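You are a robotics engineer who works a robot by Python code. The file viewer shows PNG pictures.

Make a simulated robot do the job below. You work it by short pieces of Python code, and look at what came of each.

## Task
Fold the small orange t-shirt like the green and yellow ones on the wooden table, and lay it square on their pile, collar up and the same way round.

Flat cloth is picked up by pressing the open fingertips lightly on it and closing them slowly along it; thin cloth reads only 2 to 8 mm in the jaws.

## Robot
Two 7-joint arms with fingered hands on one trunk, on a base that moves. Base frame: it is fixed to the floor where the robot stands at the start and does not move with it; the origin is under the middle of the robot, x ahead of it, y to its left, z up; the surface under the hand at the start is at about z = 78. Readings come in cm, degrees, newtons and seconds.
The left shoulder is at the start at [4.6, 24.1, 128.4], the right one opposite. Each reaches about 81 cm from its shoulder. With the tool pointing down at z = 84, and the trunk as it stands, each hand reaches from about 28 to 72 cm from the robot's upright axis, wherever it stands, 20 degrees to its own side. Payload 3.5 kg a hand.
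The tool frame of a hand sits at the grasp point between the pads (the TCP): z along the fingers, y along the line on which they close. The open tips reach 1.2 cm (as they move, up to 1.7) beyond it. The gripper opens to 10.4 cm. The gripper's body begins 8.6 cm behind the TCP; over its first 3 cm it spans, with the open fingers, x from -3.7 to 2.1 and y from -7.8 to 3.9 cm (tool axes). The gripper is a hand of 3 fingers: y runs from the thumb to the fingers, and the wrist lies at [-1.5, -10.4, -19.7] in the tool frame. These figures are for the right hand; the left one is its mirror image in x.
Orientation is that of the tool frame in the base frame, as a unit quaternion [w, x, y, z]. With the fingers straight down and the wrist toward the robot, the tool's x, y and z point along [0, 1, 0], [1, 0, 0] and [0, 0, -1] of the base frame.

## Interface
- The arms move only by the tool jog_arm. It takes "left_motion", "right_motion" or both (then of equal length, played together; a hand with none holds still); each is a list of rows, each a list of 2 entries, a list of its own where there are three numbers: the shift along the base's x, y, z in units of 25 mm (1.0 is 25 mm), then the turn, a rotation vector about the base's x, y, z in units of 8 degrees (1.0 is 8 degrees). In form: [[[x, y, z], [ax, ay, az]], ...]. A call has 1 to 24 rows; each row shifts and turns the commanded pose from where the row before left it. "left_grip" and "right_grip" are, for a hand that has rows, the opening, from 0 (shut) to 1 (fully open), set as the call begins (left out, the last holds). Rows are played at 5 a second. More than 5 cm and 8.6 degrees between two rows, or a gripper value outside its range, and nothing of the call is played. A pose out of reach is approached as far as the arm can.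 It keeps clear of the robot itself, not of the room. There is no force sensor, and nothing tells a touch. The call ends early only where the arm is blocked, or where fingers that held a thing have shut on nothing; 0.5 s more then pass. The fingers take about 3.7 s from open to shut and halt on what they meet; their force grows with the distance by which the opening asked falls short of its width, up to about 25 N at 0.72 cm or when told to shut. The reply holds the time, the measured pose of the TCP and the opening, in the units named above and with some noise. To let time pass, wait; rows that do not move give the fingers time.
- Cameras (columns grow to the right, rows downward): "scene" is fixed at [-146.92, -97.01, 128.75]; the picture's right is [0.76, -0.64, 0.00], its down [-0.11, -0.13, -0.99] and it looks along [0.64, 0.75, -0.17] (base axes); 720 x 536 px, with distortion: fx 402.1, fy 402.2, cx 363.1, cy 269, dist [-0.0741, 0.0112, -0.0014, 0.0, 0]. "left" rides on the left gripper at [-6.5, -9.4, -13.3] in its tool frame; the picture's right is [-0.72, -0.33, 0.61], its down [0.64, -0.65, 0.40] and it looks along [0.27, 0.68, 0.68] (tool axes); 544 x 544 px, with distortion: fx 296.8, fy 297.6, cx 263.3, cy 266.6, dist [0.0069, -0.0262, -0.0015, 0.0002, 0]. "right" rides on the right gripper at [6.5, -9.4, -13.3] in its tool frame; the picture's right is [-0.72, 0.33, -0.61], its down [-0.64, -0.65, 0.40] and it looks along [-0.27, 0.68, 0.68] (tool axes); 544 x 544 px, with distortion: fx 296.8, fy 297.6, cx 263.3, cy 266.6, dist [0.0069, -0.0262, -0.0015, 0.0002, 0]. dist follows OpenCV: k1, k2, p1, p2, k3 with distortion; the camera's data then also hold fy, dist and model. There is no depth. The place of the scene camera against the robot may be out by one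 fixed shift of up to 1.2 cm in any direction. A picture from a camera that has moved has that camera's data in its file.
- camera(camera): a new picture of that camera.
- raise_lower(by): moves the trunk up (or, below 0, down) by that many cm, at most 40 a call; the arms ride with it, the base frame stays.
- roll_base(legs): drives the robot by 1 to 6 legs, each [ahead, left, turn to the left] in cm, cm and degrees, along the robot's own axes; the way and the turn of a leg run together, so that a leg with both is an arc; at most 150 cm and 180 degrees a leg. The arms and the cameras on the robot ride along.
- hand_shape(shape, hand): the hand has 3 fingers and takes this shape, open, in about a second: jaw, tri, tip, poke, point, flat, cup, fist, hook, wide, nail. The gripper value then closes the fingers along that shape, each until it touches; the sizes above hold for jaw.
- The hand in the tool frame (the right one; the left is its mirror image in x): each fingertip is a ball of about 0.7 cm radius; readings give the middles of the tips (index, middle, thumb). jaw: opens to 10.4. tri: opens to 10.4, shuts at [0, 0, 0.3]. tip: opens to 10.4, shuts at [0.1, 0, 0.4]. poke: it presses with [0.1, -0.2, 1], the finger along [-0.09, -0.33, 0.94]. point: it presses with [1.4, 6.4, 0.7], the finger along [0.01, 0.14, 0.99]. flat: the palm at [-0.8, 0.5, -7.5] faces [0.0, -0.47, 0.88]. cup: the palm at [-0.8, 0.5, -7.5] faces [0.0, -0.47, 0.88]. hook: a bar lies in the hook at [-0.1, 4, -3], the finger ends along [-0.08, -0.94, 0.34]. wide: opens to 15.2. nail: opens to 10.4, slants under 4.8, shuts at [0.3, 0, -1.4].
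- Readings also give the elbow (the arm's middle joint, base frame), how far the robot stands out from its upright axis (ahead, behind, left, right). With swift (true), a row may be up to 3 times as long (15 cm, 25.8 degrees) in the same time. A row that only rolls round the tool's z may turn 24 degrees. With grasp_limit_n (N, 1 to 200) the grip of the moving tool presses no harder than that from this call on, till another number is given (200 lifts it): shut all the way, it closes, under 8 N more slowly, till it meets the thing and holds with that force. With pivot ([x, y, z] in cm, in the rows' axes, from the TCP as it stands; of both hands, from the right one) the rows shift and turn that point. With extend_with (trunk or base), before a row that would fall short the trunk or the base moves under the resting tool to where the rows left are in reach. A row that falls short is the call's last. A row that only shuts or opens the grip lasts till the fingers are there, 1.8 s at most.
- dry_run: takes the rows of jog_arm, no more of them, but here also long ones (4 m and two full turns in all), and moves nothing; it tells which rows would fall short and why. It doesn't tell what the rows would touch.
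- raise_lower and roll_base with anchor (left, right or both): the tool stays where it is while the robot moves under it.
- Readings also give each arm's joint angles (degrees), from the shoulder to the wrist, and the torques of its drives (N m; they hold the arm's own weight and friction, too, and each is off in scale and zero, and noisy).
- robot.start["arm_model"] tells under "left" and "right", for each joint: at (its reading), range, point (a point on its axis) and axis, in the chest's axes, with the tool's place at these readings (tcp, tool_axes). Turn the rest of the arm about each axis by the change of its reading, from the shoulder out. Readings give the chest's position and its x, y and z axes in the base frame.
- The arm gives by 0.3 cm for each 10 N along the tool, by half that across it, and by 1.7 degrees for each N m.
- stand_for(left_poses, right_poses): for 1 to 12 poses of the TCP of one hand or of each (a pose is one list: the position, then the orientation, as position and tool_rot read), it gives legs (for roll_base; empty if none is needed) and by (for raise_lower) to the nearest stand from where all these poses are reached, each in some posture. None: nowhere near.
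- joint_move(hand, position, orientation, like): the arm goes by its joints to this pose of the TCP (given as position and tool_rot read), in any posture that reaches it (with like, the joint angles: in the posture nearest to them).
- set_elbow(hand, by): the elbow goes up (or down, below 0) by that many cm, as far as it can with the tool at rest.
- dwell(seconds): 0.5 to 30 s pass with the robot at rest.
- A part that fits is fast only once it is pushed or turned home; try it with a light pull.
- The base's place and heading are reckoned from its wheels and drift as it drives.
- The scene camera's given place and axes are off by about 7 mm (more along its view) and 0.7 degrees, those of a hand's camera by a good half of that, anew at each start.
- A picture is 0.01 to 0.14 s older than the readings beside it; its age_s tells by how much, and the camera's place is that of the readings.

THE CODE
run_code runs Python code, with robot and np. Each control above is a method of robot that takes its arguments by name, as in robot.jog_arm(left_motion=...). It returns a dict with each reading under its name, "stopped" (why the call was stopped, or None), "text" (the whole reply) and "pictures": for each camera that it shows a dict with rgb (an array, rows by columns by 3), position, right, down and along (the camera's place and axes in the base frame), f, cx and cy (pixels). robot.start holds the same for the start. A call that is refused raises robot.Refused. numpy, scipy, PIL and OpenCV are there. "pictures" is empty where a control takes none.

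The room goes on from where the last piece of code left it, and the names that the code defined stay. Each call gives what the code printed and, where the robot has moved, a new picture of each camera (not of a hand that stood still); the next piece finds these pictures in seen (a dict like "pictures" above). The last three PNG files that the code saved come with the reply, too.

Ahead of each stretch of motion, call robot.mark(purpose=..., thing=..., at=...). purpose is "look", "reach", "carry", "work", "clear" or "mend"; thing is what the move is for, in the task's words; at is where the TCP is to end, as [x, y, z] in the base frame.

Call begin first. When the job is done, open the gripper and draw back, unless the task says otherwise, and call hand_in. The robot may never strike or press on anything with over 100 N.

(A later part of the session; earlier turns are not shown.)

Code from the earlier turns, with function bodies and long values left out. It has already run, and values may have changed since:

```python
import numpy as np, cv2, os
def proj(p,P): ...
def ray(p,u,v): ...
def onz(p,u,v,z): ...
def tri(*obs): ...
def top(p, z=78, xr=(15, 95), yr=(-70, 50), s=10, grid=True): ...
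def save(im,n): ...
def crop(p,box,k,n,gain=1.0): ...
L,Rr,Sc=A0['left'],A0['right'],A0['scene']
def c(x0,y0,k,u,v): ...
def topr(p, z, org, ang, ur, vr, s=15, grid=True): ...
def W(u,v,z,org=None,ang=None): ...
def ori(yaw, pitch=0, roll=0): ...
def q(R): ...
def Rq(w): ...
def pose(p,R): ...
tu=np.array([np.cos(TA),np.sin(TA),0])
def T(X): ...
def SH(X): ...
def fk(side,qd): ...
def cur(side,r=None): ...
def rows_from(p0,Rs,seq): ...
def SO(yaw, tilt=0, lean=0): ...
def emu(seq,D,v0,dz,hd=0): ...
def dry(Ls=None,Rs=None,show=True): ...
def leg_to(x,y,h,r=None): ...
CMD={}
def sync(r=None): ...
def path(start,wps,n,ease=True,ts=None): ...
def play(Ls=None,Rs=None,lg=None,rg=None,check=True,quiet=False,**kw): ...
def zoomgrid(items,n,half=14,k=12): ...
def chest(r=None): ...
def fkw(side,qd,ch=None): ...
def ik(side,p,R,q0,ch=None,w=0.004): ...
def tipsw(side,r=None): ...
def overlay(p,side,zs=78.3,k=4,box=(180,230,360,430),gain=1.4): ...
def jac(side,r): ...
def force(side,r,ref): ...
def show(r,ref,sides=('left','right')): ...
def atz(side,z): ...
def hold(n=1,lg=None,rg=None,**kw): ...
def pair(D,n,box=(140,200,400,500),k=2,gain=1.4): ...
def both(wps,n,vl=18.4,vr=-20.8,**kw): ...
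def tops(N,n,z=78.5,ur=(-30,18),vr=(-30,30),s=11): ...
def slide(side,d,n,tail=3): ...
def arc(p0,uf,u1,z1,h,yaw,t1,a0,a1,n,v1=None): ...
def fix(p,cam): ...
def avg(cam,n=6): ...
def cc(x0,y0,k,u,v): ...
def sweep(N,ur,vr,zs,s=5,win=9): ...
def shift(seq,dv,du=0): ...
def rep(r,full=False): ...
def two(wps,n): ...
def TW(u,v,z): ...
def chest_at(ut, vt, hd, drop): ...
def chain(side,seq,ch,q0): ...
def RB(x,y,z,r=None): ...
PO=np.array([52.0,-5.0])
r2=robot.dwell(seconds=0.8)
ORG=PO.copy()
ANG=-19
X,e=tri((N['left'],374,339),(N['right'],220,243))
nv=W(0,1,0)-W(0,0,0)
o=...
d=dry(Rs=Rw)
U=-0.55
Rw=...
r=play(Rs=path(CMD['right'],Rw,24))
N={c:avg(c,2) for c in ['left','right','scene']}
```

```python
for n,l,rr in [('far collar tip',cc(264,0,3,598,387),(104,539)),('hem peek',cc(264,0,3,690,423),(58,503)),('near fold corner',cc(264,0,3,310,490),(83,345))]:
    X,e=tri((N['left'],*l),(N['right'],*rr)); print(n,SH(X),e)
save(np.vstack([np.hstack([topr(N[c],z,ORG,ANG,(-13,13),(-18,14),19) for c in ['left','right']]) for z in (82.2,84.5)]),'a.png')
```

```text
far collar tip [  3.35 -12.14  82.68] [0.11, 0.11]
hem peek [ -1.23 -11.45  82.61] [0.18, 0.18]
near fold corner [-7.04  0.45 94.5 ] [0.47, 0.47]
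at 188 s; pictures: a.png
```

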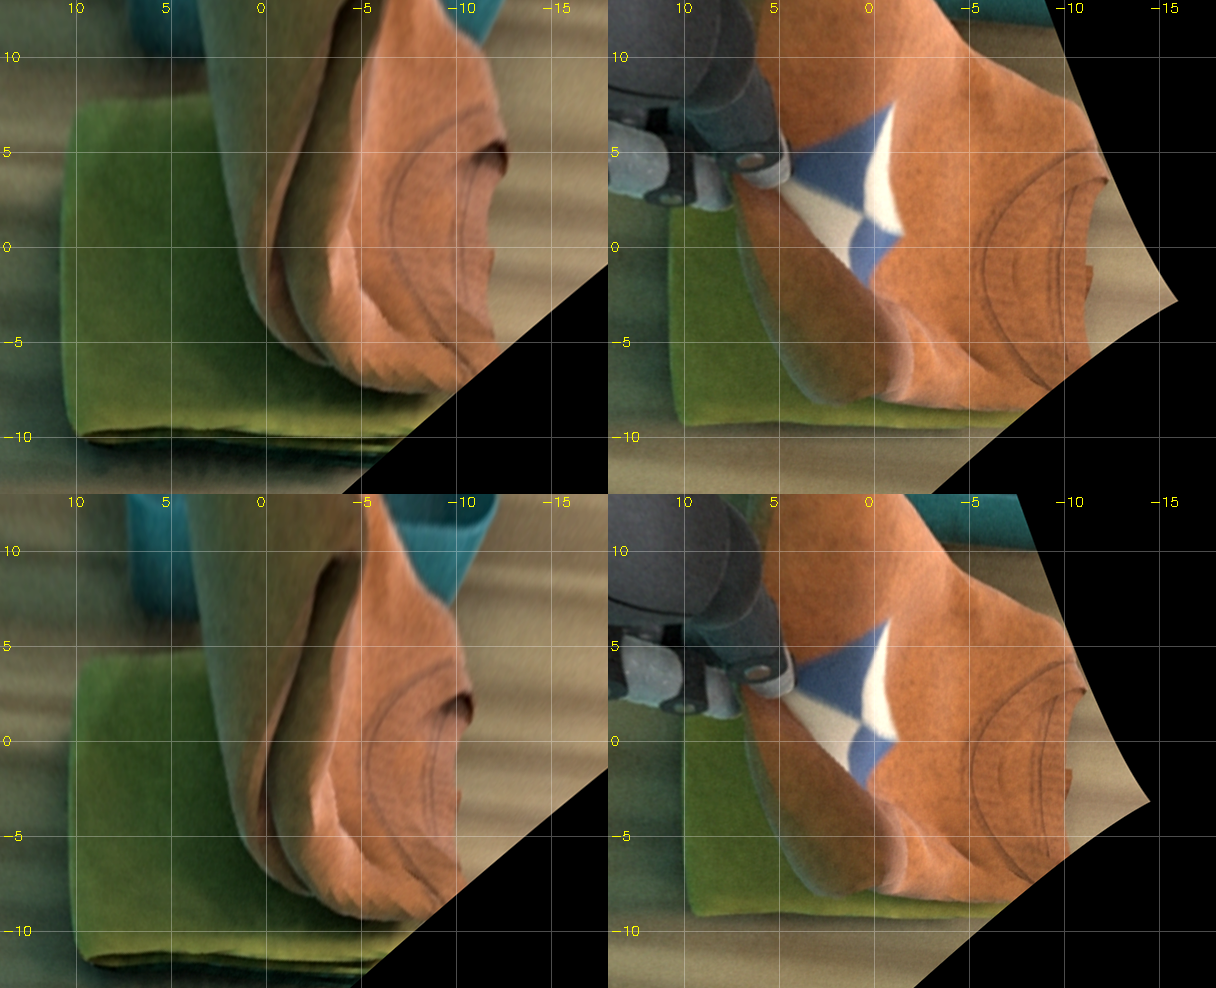

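```python
for le in (-38,-32,-26):
    Rp=path(CMD['right'],[(W(U,8.4,89.5),SO(90,0,(le-22)/2)),(W(U,9.9,84.8),SO(90,0,le))],13)
    if 'every row' in dry(Rs=Rp,show=False)['text']: break
print(le)
r=play(Rs=Rp)
N={c:avg(c,3) for c in ['left','right','scene']}
crop(N['left'],(264,60,544,360),3,'a.png',2.0)
save(np.vstack([np.hstack([topr(N[c],z,ORG,ANG,(-13,13),(-18,14),19) for c in ['left','right']]) for z in (82.2,84.5)]),'b.png')
```

```text
-38
left uvz [-14.09, 12.19, 94.98] w 4.97 q [39.4, 20.9, -21.1, 135.1, 39.7, -97.2, 10.7] elbowT [3.6, 31.4, 90.3]
right uvz [-0.63, 9.86, 84.84] w 0.0 q [89.4, -12.5, -79.8, 31.8, 73.3, -88.6, -10.0] elbowT [44.1, 1.9, 108.9]
t 191.1 base [1.68, -12.3, 17.2] T [6.3, -10.7, 0.0] chest z 114.35
at 191 s; pictures: scene, right, a.png, b.png
```

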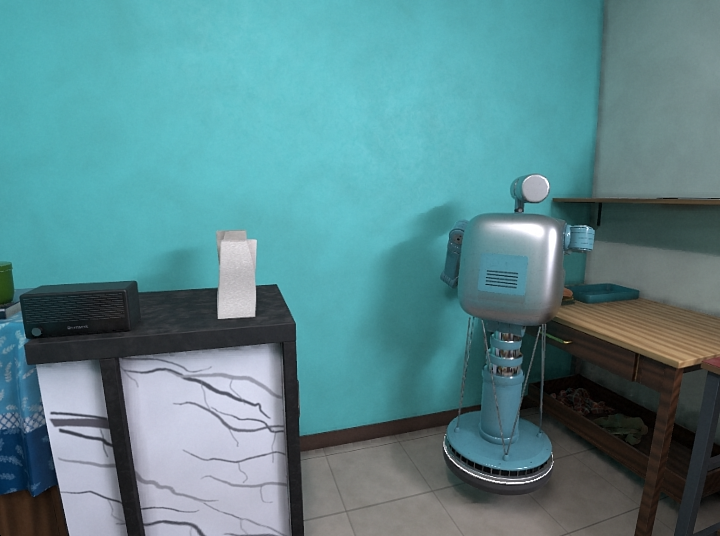

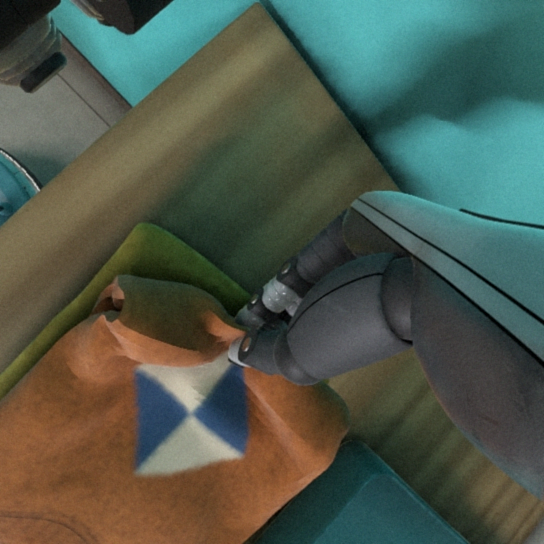

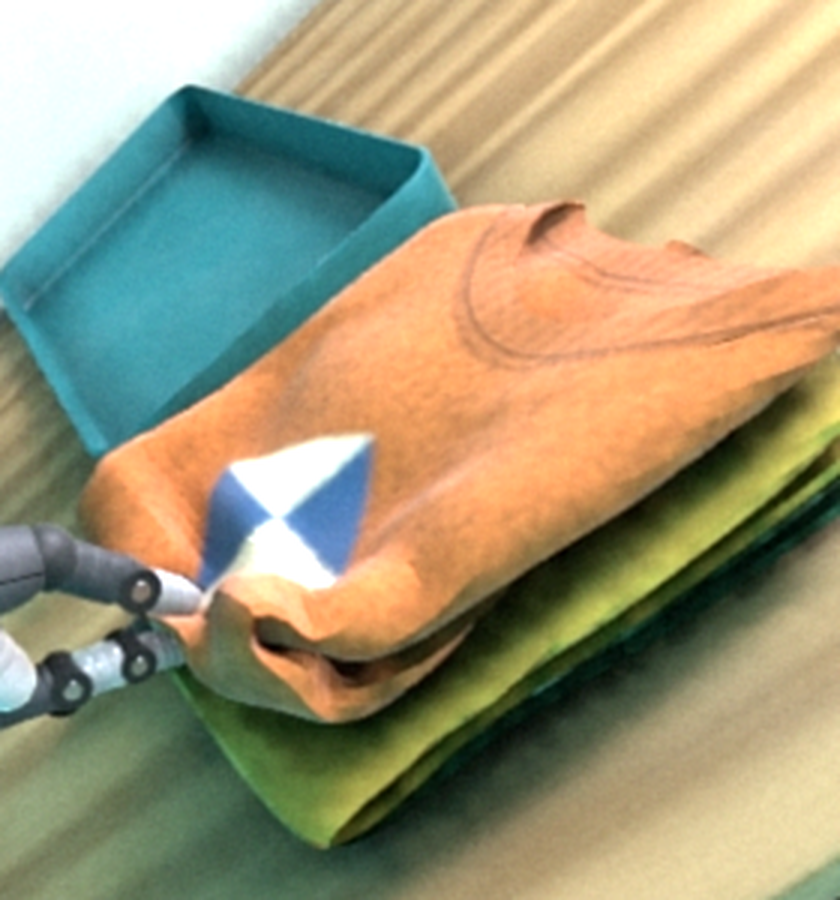

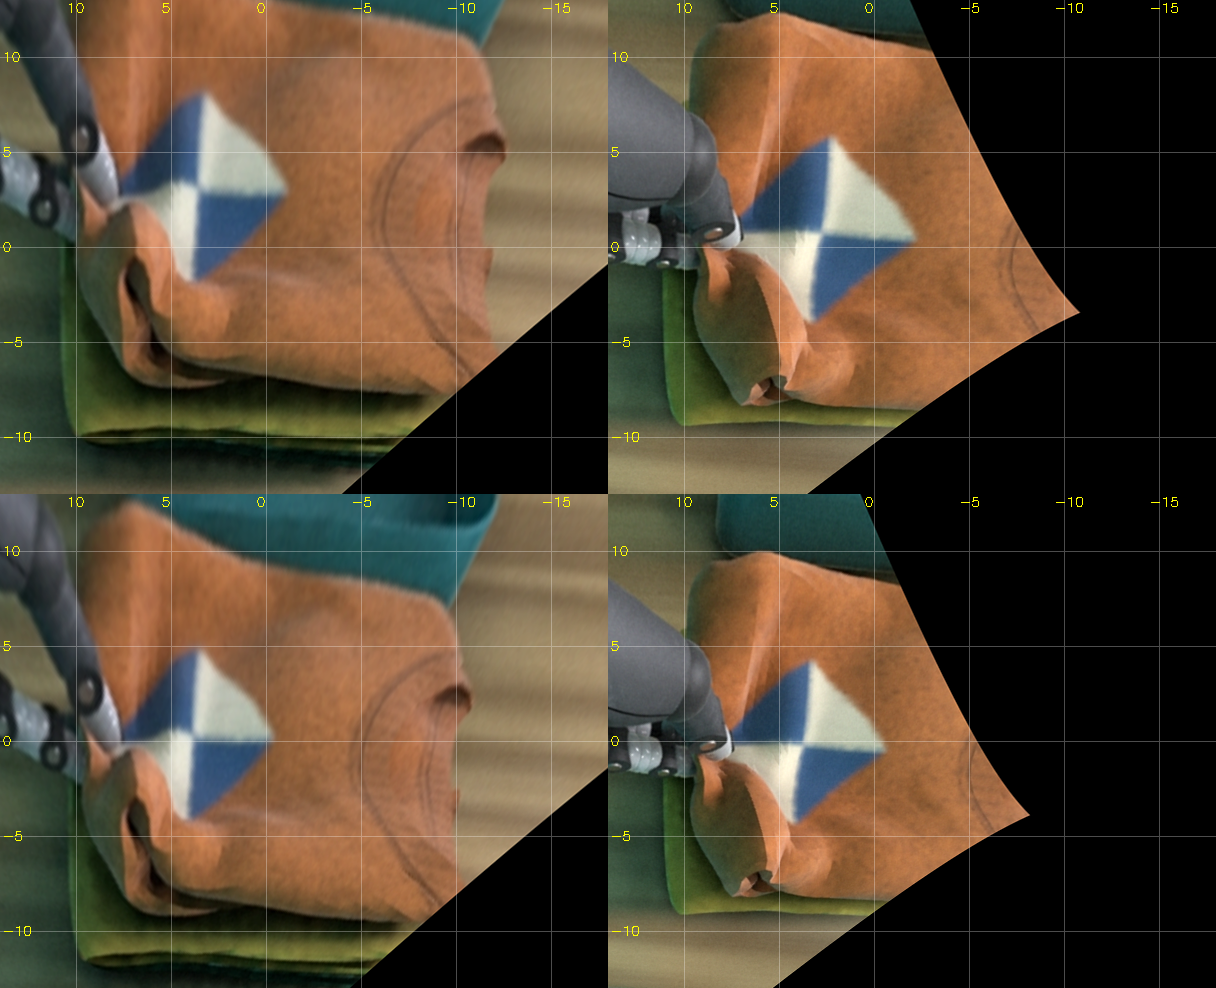

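```python
r=play(Rs=path(CMD['right'],[(W(U,11.0,84.6),SO(90,0,-36))],4),quiet=True)
robot.mark(purpose='clear',thing='folded orange t-shirt on the pile',at=W(1,6,94).tolist())
r=hold(4,rg=.22,grasp_limit_n=200)
r=play(Rs=path(CMD['right'],[(W(0,12.8,86.5),SO(90,0,-26)),(W(1.5,11.5,91),SO(90,0,-12)),(W(2,4,95),SO(90,0,-3))],14))
N={c:avg(c,3) for c in ['left','right','scene']}
crop(N['left'],(264,60,544,360),3,'a.png',2.0)
save(np.vstack([np.hstack([topr(N[c],z,ORG,ANG,(-13,13),(-18,14),19) for c in ['left','right']]) for z in (82.2,84.5)]),'b.png')
```

```text
left uvz [-14.08, 12.17, 94.99] w 4.97 q [39.5, 20.8, -21.1, 135.2, 39.8, -97.3, 10.7] elbowT [3.7, 31.4, 90.2]
right uvz [1.98, 4.0, 95.04] w 2.32 q [87.1, 31.6, -69.2, 98.8, 74.4, -71.8, 10.2] elbowT [57.4, -16.7, 108.6]
t 197.2 base [1.68, -12.3, 17.2] T [6.3, -10.7, 0.0] chest z 114.29
at 197 s; pictures: scene, right, a.png, b.png
```

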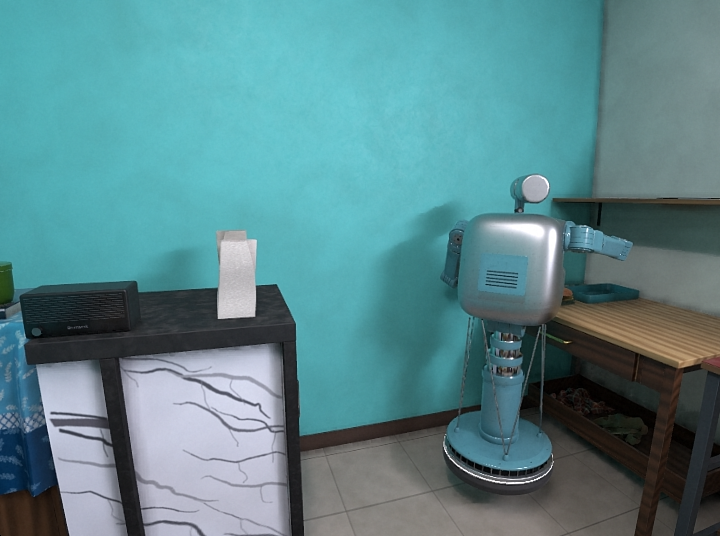

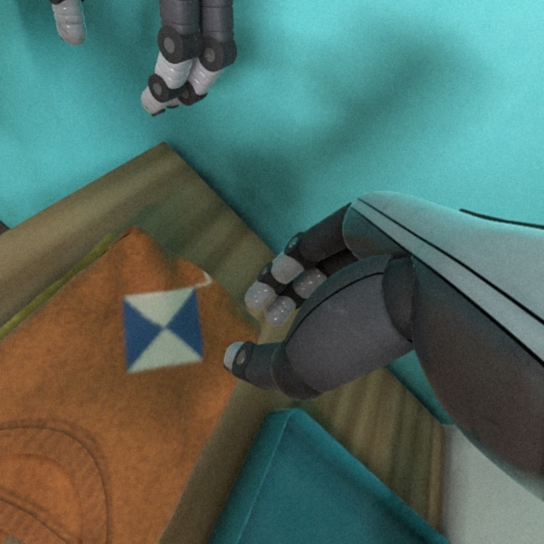

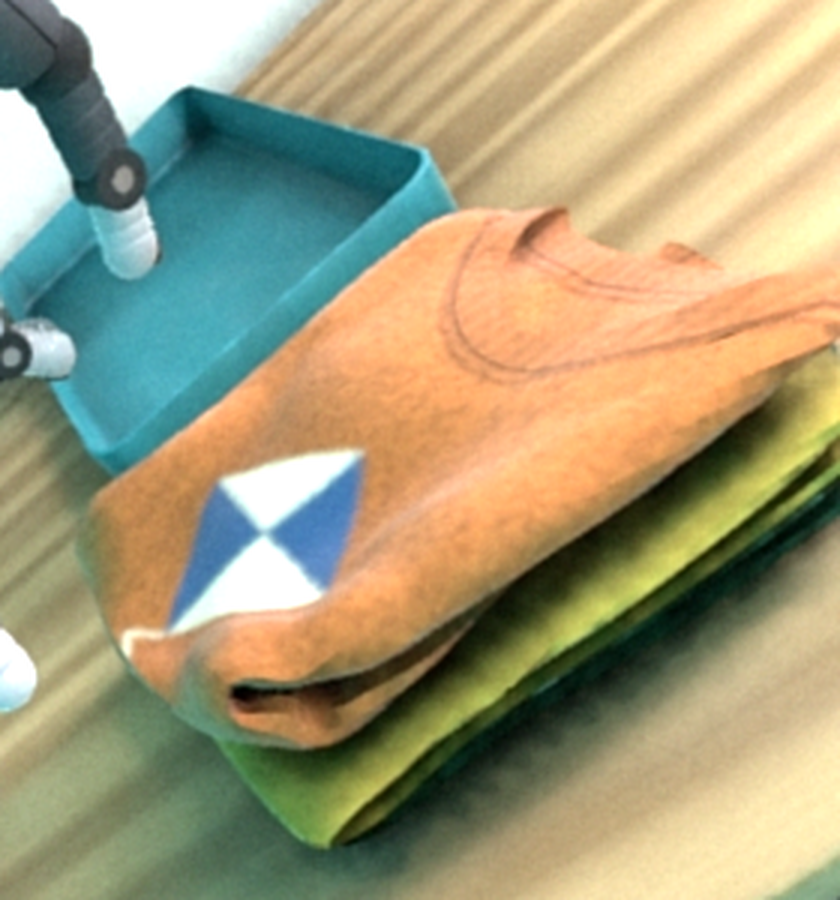

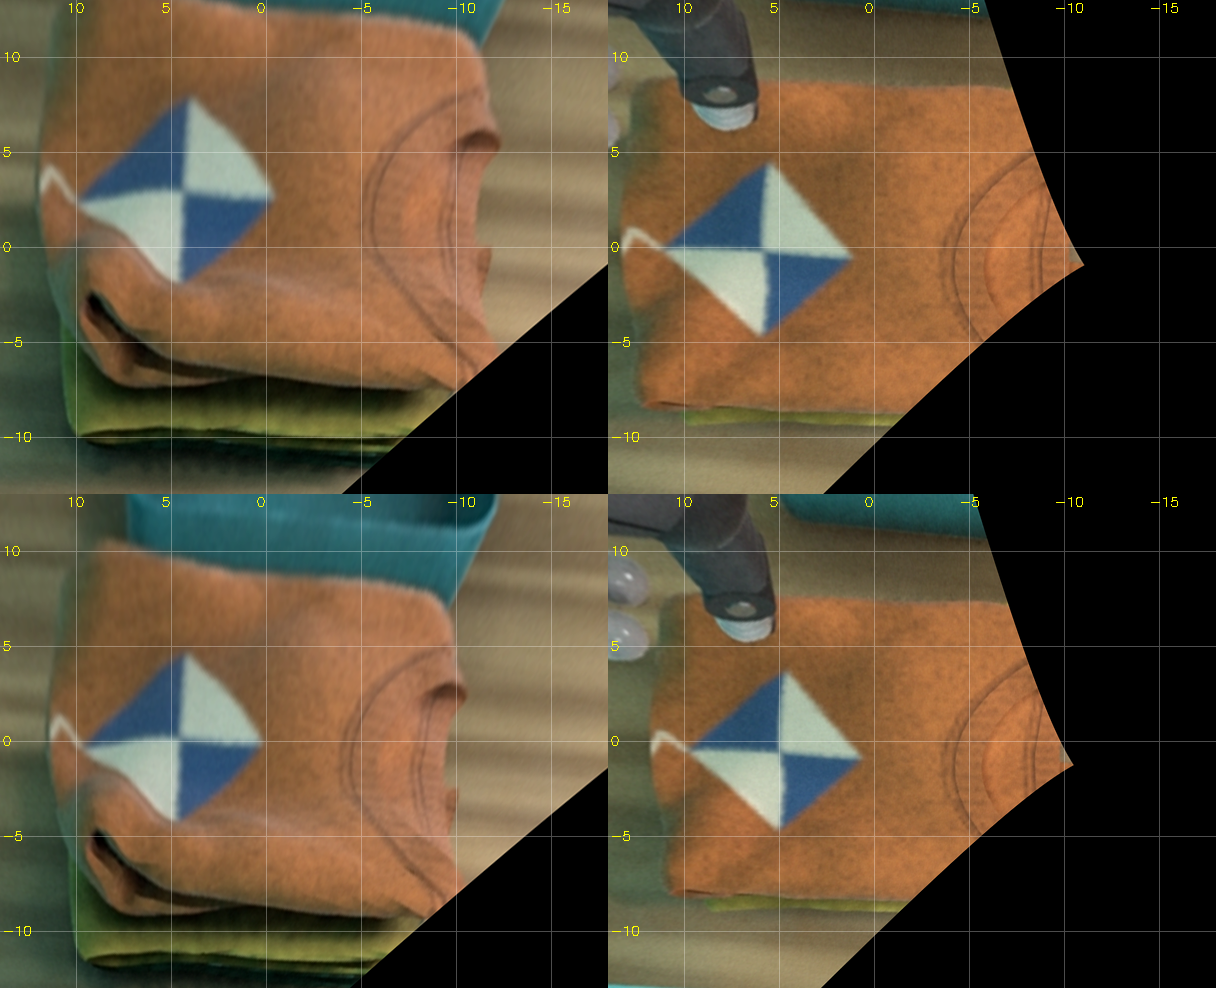

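```python
N={c:avg(c,8) for c in ['left','right','scene']}
for n,l,rr in [('kite centre',(265,533),(165,328)),('kite top',(366,452),(127,373)),('kite near',(325,598),(123,295)),('kite far',(218,480),(203,359)),('tail',(125,640),(209,280)),('near corner',(235,692),(133,228)),('neck low',(470,362),(65,425))]:
    X,e=tri((N['left'],*cc(264,60,3,*l)),(N['right'],*rr)); print(n,SH(X),e)
crop(N['right'],(0,200,320,544),3,'a.png',1.8)
crop(N['left'],(270,100,544,360),4,'b.png',1.7)
crop(N['scene'],(550,275,600,315),18,'c.png',1.6)
```

```text
kite centre [-0.65  4.62 85.17] [0.07, 0.07]
kite top [-1.    0.39 85.12] [0.07, 0.07]
kite near [-4.79  4.85 84.95] [0.07, 0.07]
kite far [ 3.41  4.34 85.37] [0.05, 0.05]
tail [ 0.15 10.92 85.13] [0.01, 0.01]
near corner [-7.58  8.67 87.25] [0.08, 0.08]
neck low [-2.18 -3.72 85.87] [0.22, 0.22]
at 197 s; pictures: a.png, b.png, c.png
```

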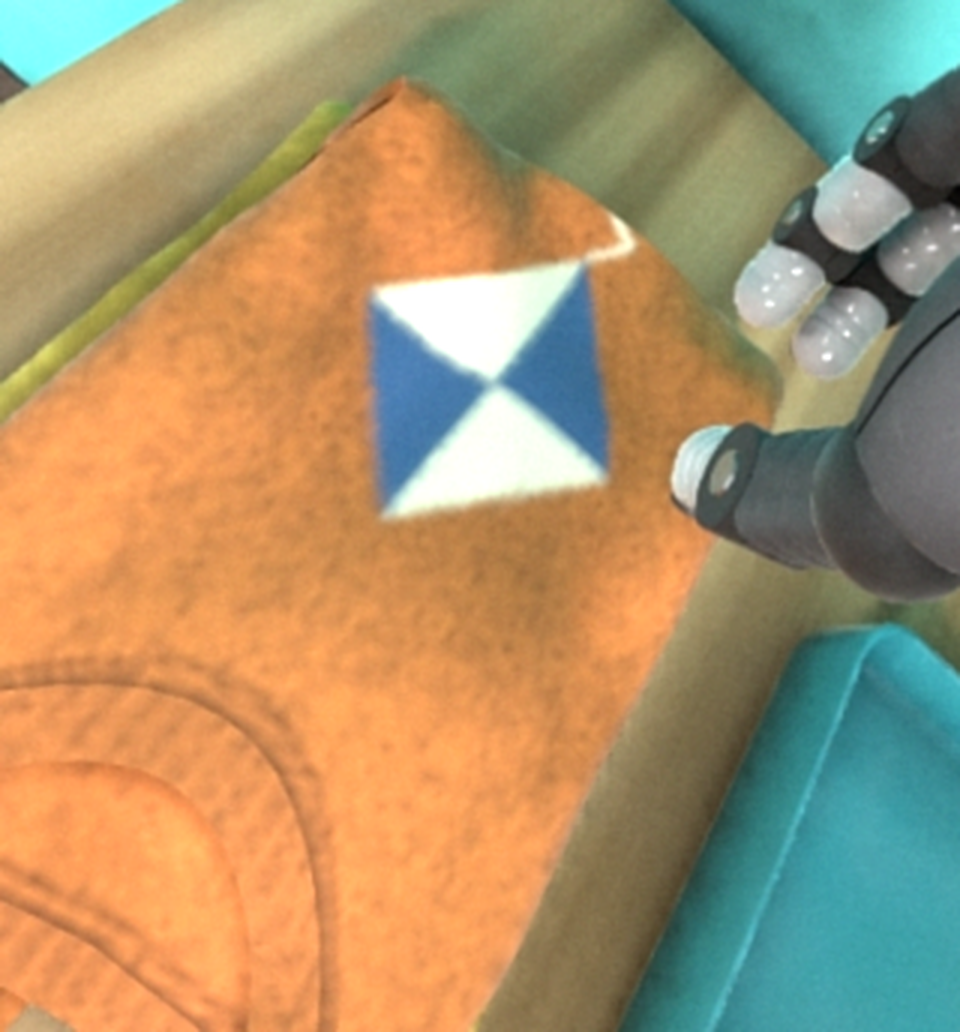

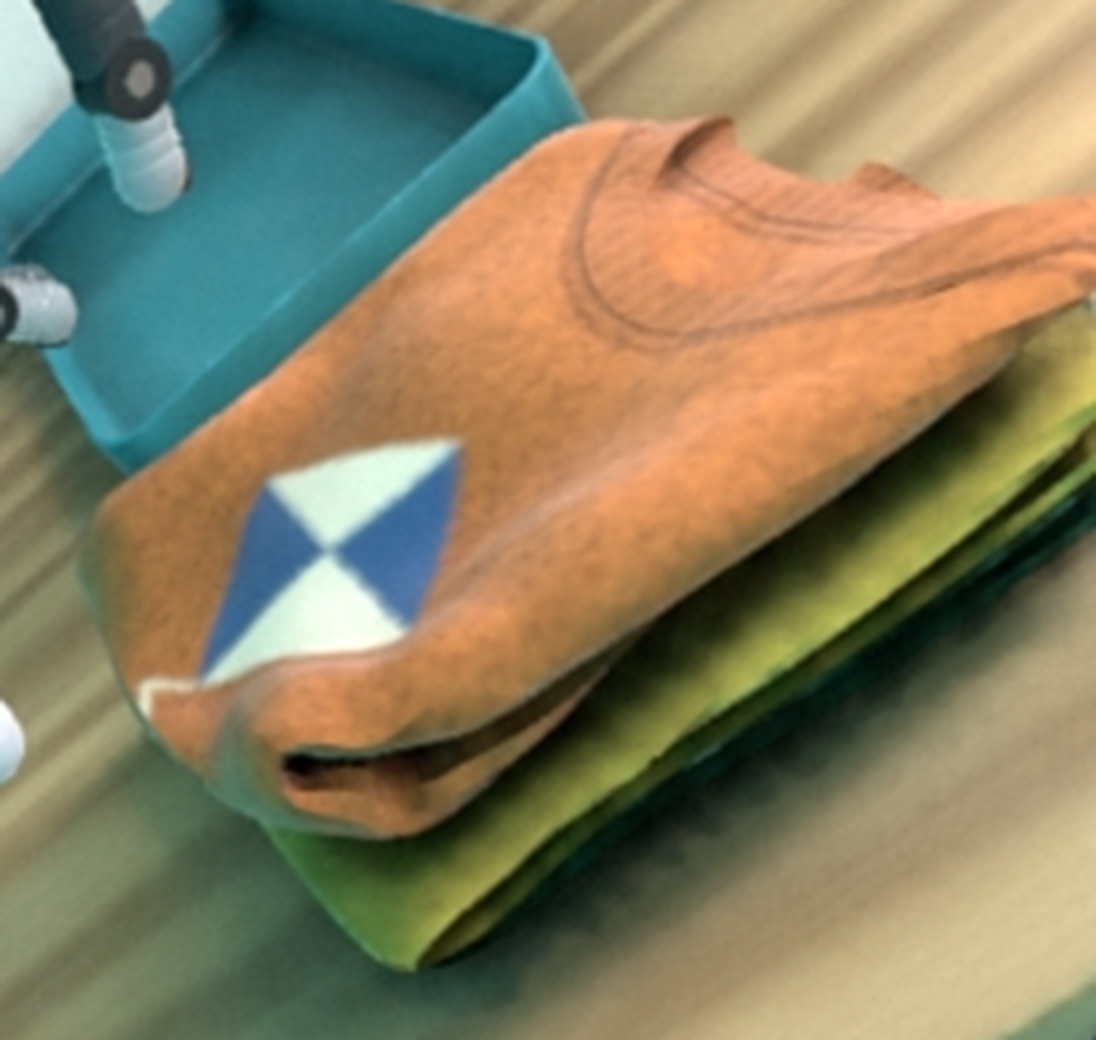

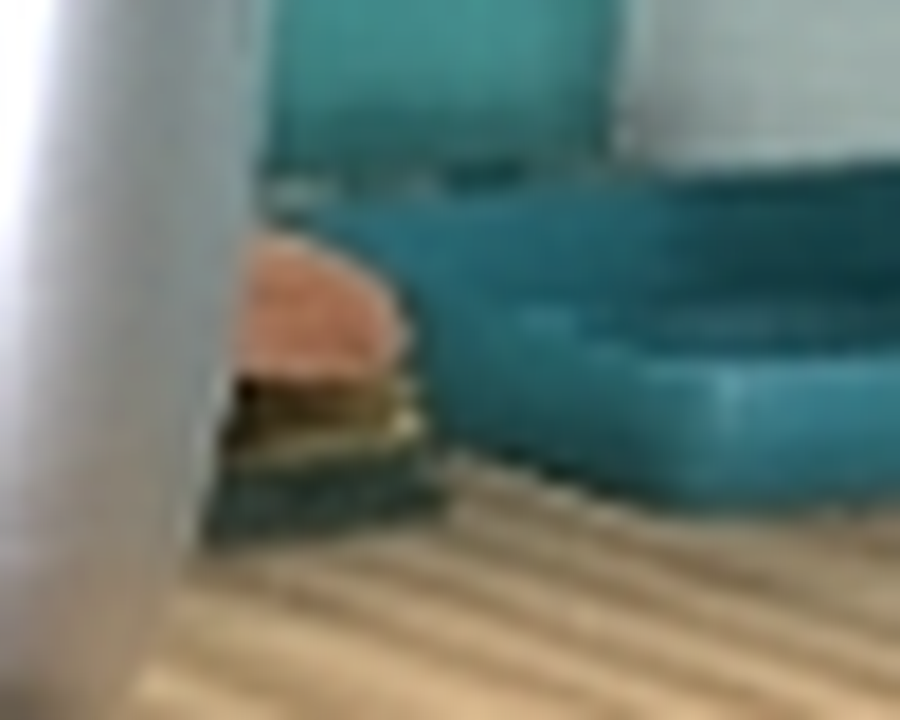

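```python
robot.mark(purpose='mend',thing='curled corner of the folded orange t-shirt on the pile',at=W(-6.9,7,84.6).tolist())
r=robot.roll_base(legs=[[-5,0,0]]); rep(r); sync()
r=play(Rs=path(CMD['right'],[(W(-5,4.3,91.5),SO(90,0,0)),(W(-6.0,5.6,88.8),SO(90,0,0))],8),rg=.28); ref=r
r=play(Rs=path(CMD['right'],[(W(-6.6,6.5,86.6),SO(90,0,0)),(W(-6.9,7,84.7),SO(90,0,0))],9)); show(r,ref,['right'])
N={c:avg(c,3) for c in ['left','right']}
crop(N['left'],(270,60,544,340),3,'b.png',1.7)
```

```text
left uvz [-18.08, 9.15, 95.03] w 4.97 q [39.6, 20.8, -21.1, 135.2, 39.8, -97.3, 10.7] elbowT [-0.1, 28.2, 90.2]
right uvz [-2.05, 0.98, 95.03] w 2.32 q [87.1, 31.5, -69.2, 98.7, 74.4, -71.8, 10.2] elbowT [53.5, -19.9, 108.6]
t 198.3 base [-2.83, -13.72, 17.2] T [2.6, -13.8, 0.0] chest z 114.29
left uvz [-18.08, 9.15, 95.0] w 4.97 q [39.6, 20.8, -21.1, 135.2, 39.8, -97.3, 10.7] elbowT [-0.1, 28.2, 90.2]
right uvz [-6.03, 5.63, 88.79] w 2.89 q [80.2, 24.2, -73.3, 96.7, 62.4, -64.0, 15.9] elbowT [51.6, -16.8, 104.7]
t 200.3 base [-2.85, -13.73, 17.2] T [2.6, -13.8, 0.0] chest z 114.29
left uvz [-18.08, 9.15, 95.0] w 4.97 q [39.5, 20.8, -21.1, 135.2, 39.8, -97.3, 10.7] elbowT [-0.1, 28.2, 90.2]
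right uvz [-6.82, 7.02, 84.68] w 2.92 q [76.4, 21.1, -75.4, 92.4, 58.1, -60.2, 15.5] elbowT [50.4, -15.8, 102.6]
t 202.4 base [-2.85, -13.73, 17.2] T [2.6, -13.8, 0.0] chest z 114.29
  right cmd z 84.70 z 84.68 F [ 0.5 -0.3  0.4] tips [[0.55, 2.24, 0.42], [-1.06, 2.17, 0.43], [-0.02, -2.18, 0.26]] w 2.92
at 202 s; pictures: scene, right, left, b.png
```

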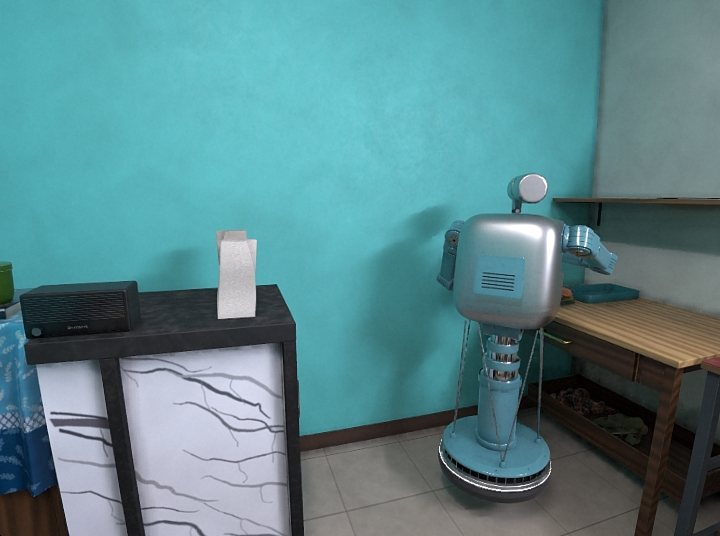

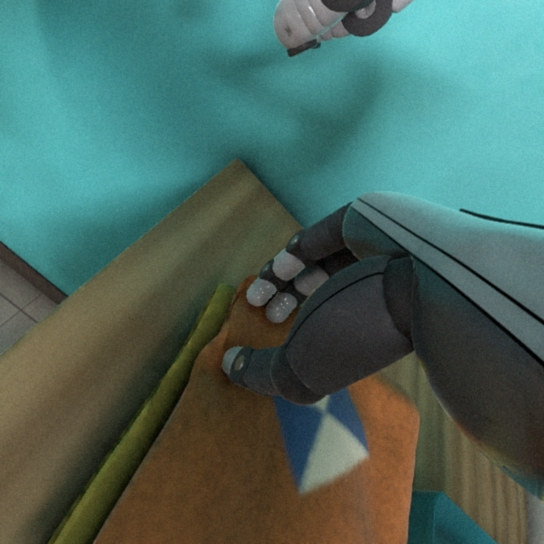

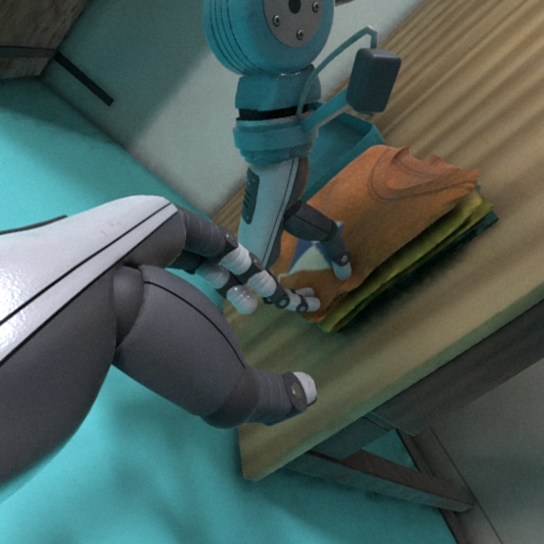

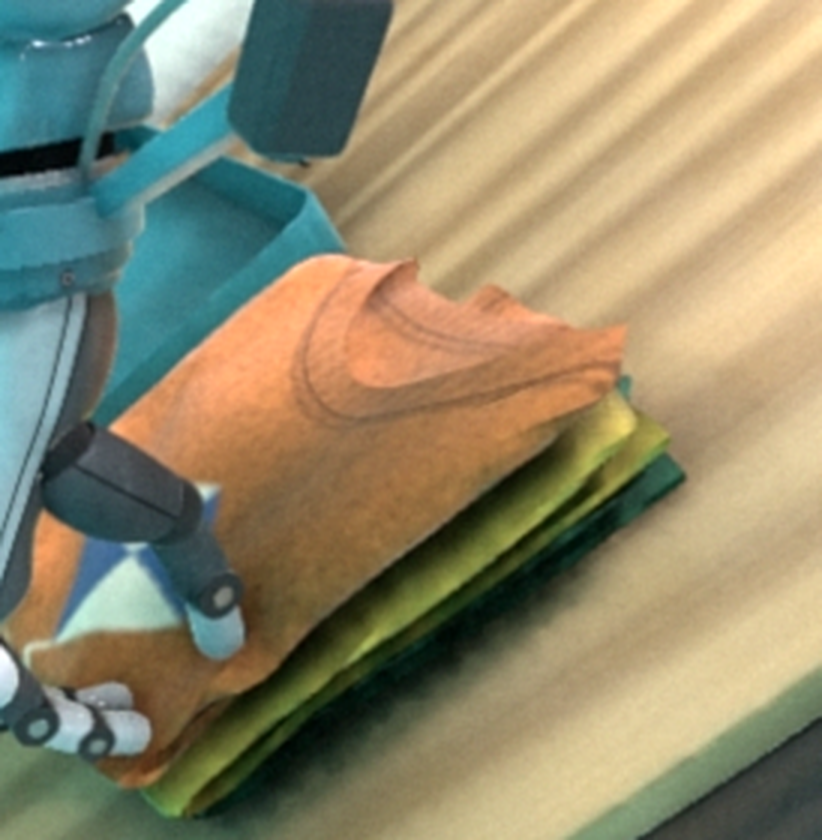

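```python
for z in (84.3,84.0):
    r=play(Rs=path(CMD['right'],[atz('right',z)],2),quiet=True,check=False); show(r,ref,['right'])
    if r['right_position'][2]-z>.1 or force('right',r,ref)[2]>2.5: break
robot.mark(purpose='clear',thing='right hand, off the pile',at=W(4,-8,99).tolist())
r=play(Rs=path(CMD['right'],[(W(-6.9,7,88),SO(90,0,0)),(W(-2,1,95),SO(90,0,0)),(W(4,-8,99),SO(88,0,0))],14),rg=.6)
N={c:avg(c,6) for c in ['left','right','scene']}
crop(N['left'],(260,100,520,350),4,'b.png',1.7)
save(np.vstack([np.hstack([topr(N[c],z,ORG,ANG,(-13,13),(-17,15),19) for c in ['left','right']]) for z in (82.2,85)]),'a.png')
```

```text
right cmd z 84.30 z 84.33 F [ 0.1 -0.4  1.9] tips [[0.55, 2.24, 0.42], [-1.06, 2.17, 0.43], [-0.02, -2.18, 0.26]] w 2.92
  right cmd z 84.00 z 84.18 F [0.7 0.3 3.6] tips [[0.63, 2.05, 0.41], [-1.06, 2.17, 0.43], [-0.03, -2.28, 0.34]] w 2.89
left uvz [-18.07, 9.14, 95.0] w 4.97 q [39.6, 20.8, -21.0, 135.2, 39.8, -97.4, 10.8] elbowT [-0.1, 28.2, 90.2]
right uvz [4.04, -7.94, 98.98] w 6.29 q [86.0, 49.2, -61.3, 104.9, 84.3, -72.1, 0.5] elbowT [54.4, -29.3, 109.8]
t 207.2 base [-2.85, -13.73, 17.2] T [2.6, -13.8, 0.0] chest z 114.26
at 207 s; pictures: scene, right, b.png, a.png
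```

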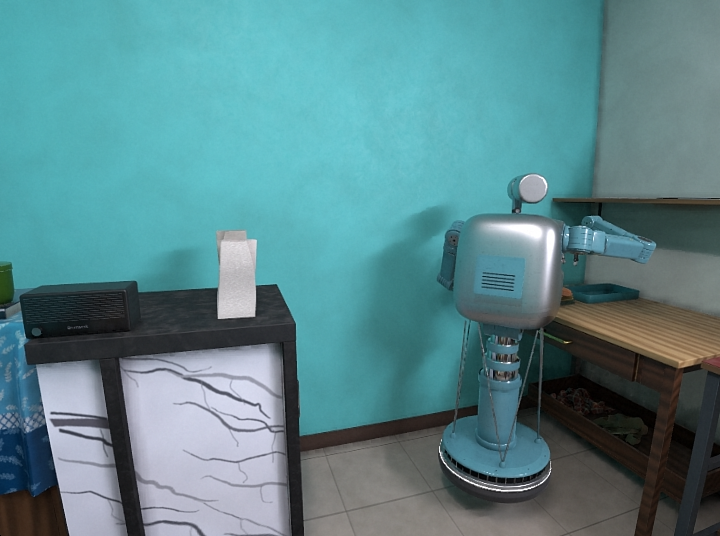

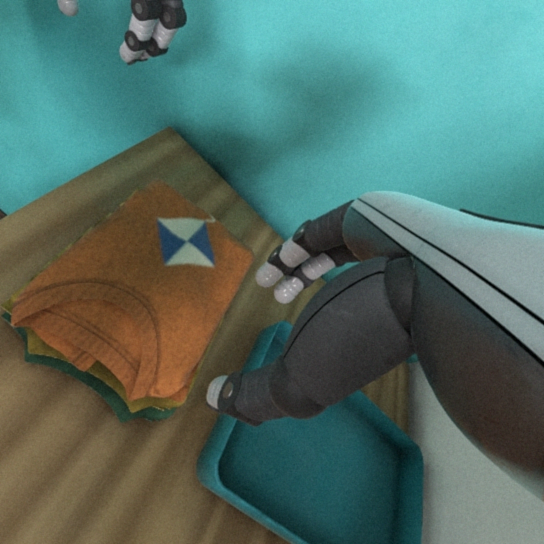

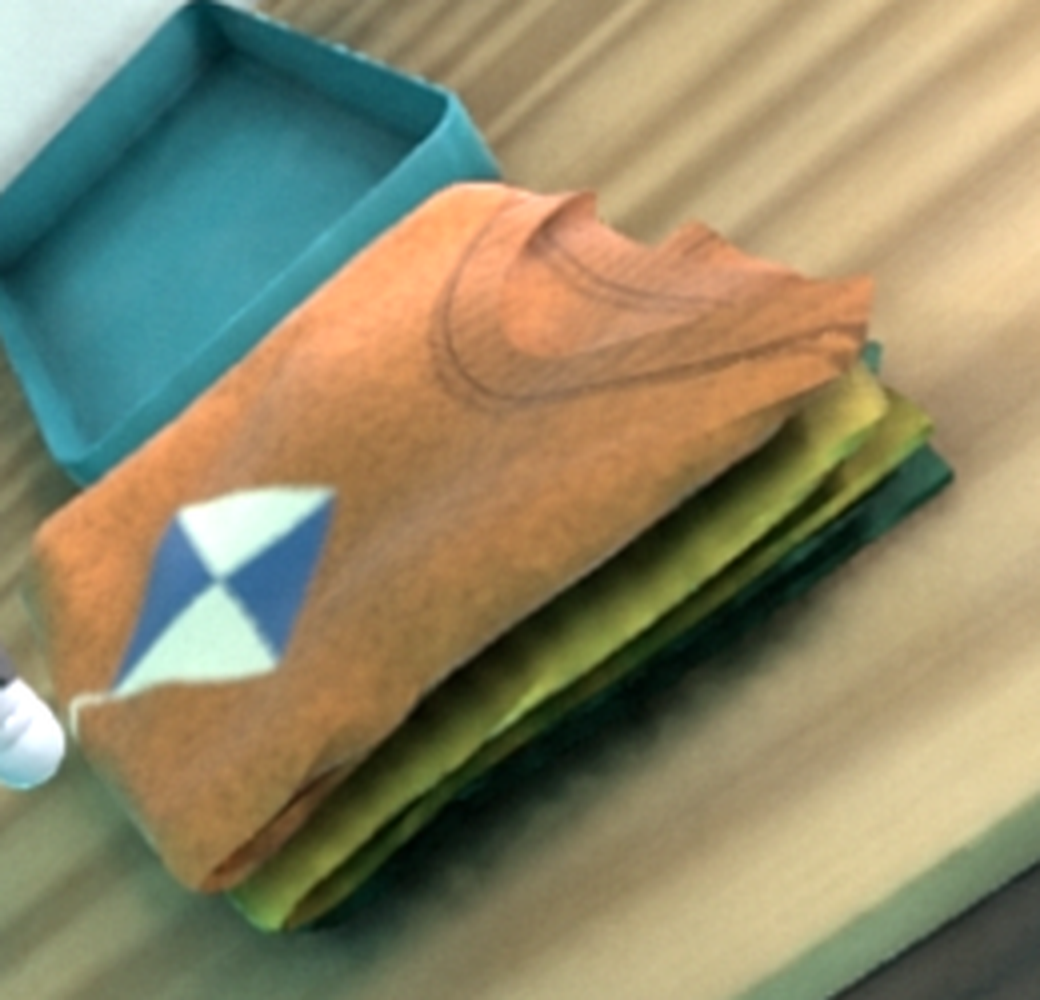

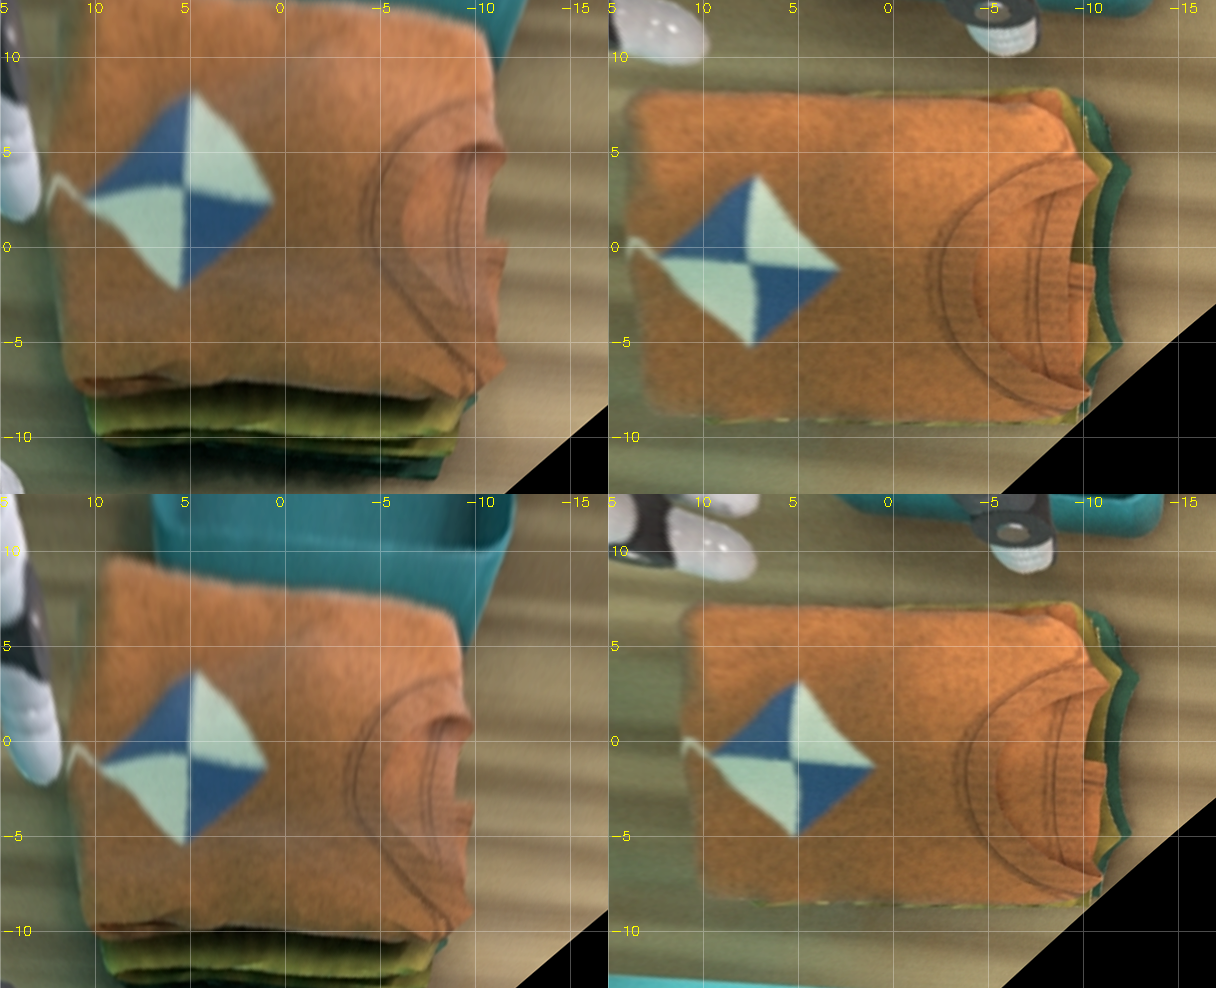

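```python
for n,l,rr in [('far fold corner',(40,535),(251,255)),('near fold corner',(210,880),(153,180)),('kite',(218,578),(186,241)),('far collar tip',(595,193),(137,399)),('near collar tip',(870,278),(12,324)),('hem peek',(697,222),(84,372)),('neck low',(452,360),(128,293))]:
    X,e=tri((N['left'],*cc(260,100,4,*l)),(N['right'],*rr)); print(n,SH(X),e)
zs=np.arange(82,89,.2)
def sweep2(N,ur,vr,zs,s=6):
    C=[]
    for z in zs:
        a,b=[topr(N[c],z,ORG,ANG,ur,vr,s,grid=False).astype(np.float32) for c in ['left','right']]
        def nrm(x):
            g=np.log(x[...,0]+x[...,1]+10); return cv2.GaussianBlur(g,(0,0),.9)-cv2.GaussianBlur(g,(0,0),3)
        a,b=nrm(a),nrm(b); f=lambda x:cv2.GaussianBlur(x,(0,0),6)
        C.append(f(a*b)/np.sqrt(f(a*a)*f(b*b)+1e-12))
    C=np.array(C); return np.array(zs)[C.argmax(0)],C.max(0)
Z,Cf=sweep2(N,(-9,8),(-11,11),zs)
np.set_printoptions(linewidth=200,suppress=True)
print(np.where(Cf>.35,Z,0)[6::12,6::12].round(1))
crop(N['right'],(0,160,280,440),4,'a.png',1.8)
save(np.hstack([cv2.resize(np.clip(p['rgb'][270:320,560:650]*1.5,0,255).astype(np.uint8),None,fx=7,fy=7,interpolation=cv2.INTER_CUBIC) for p in (Sc,N['scene'])]),'c.png')
```

```text
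far fold corner [ 6.1   8.7  86.65] [0.01, 0.01]
near fold corner [-8.52 10.36 83.73] [0.08, 0.08]
kite [-1.11  5.01 85.29] [0.01, 0.01]
far collar tip [  3.74 -10.91  83.02] [0.37, 0.37]
near collar tip [ -7.53 -10.7   83.54] [0.08, 0.08]
hem peek [ -1.13 -10.99  83.17] [0.14, 0.14]
neck low [-2.19 -3.91 85.81] [0.39, 0.39]
[[87.8 86.6 86.4 86.2 86.  85.8 85.8 85.8 85.6 86.6 84. ]
 [86.6 86.6 86.4 86.2 86.  85.8 85.8 85.8 85.6 87.4  0. ]
 [85.2 85.2 85.4 85.4 85.6 85.8 85.8 85.  85.  84.  82. ]
 [84.8 85.  85.4 85.6 85.6 85.4 85.4 85.2 84.2 83.8 83.6]
 [84.6 85.  85.2 85.  85.  85.  85.  85.  84.  83.8 83.6]
 [84.8 84.8 84.8 84.8 85.  84.8 84.8 84.8 84.2 84.  83.4]
 [84.8 84.6 84.6 84.8 84.8  0.  85.  85.   0.  84.4 86. ]
 [84.6 84.8 84.8 84.8 85.2 85.2 85.  84.8  0.   0.   0. ]]
at 207 s; pictures: a.png, c.png
```

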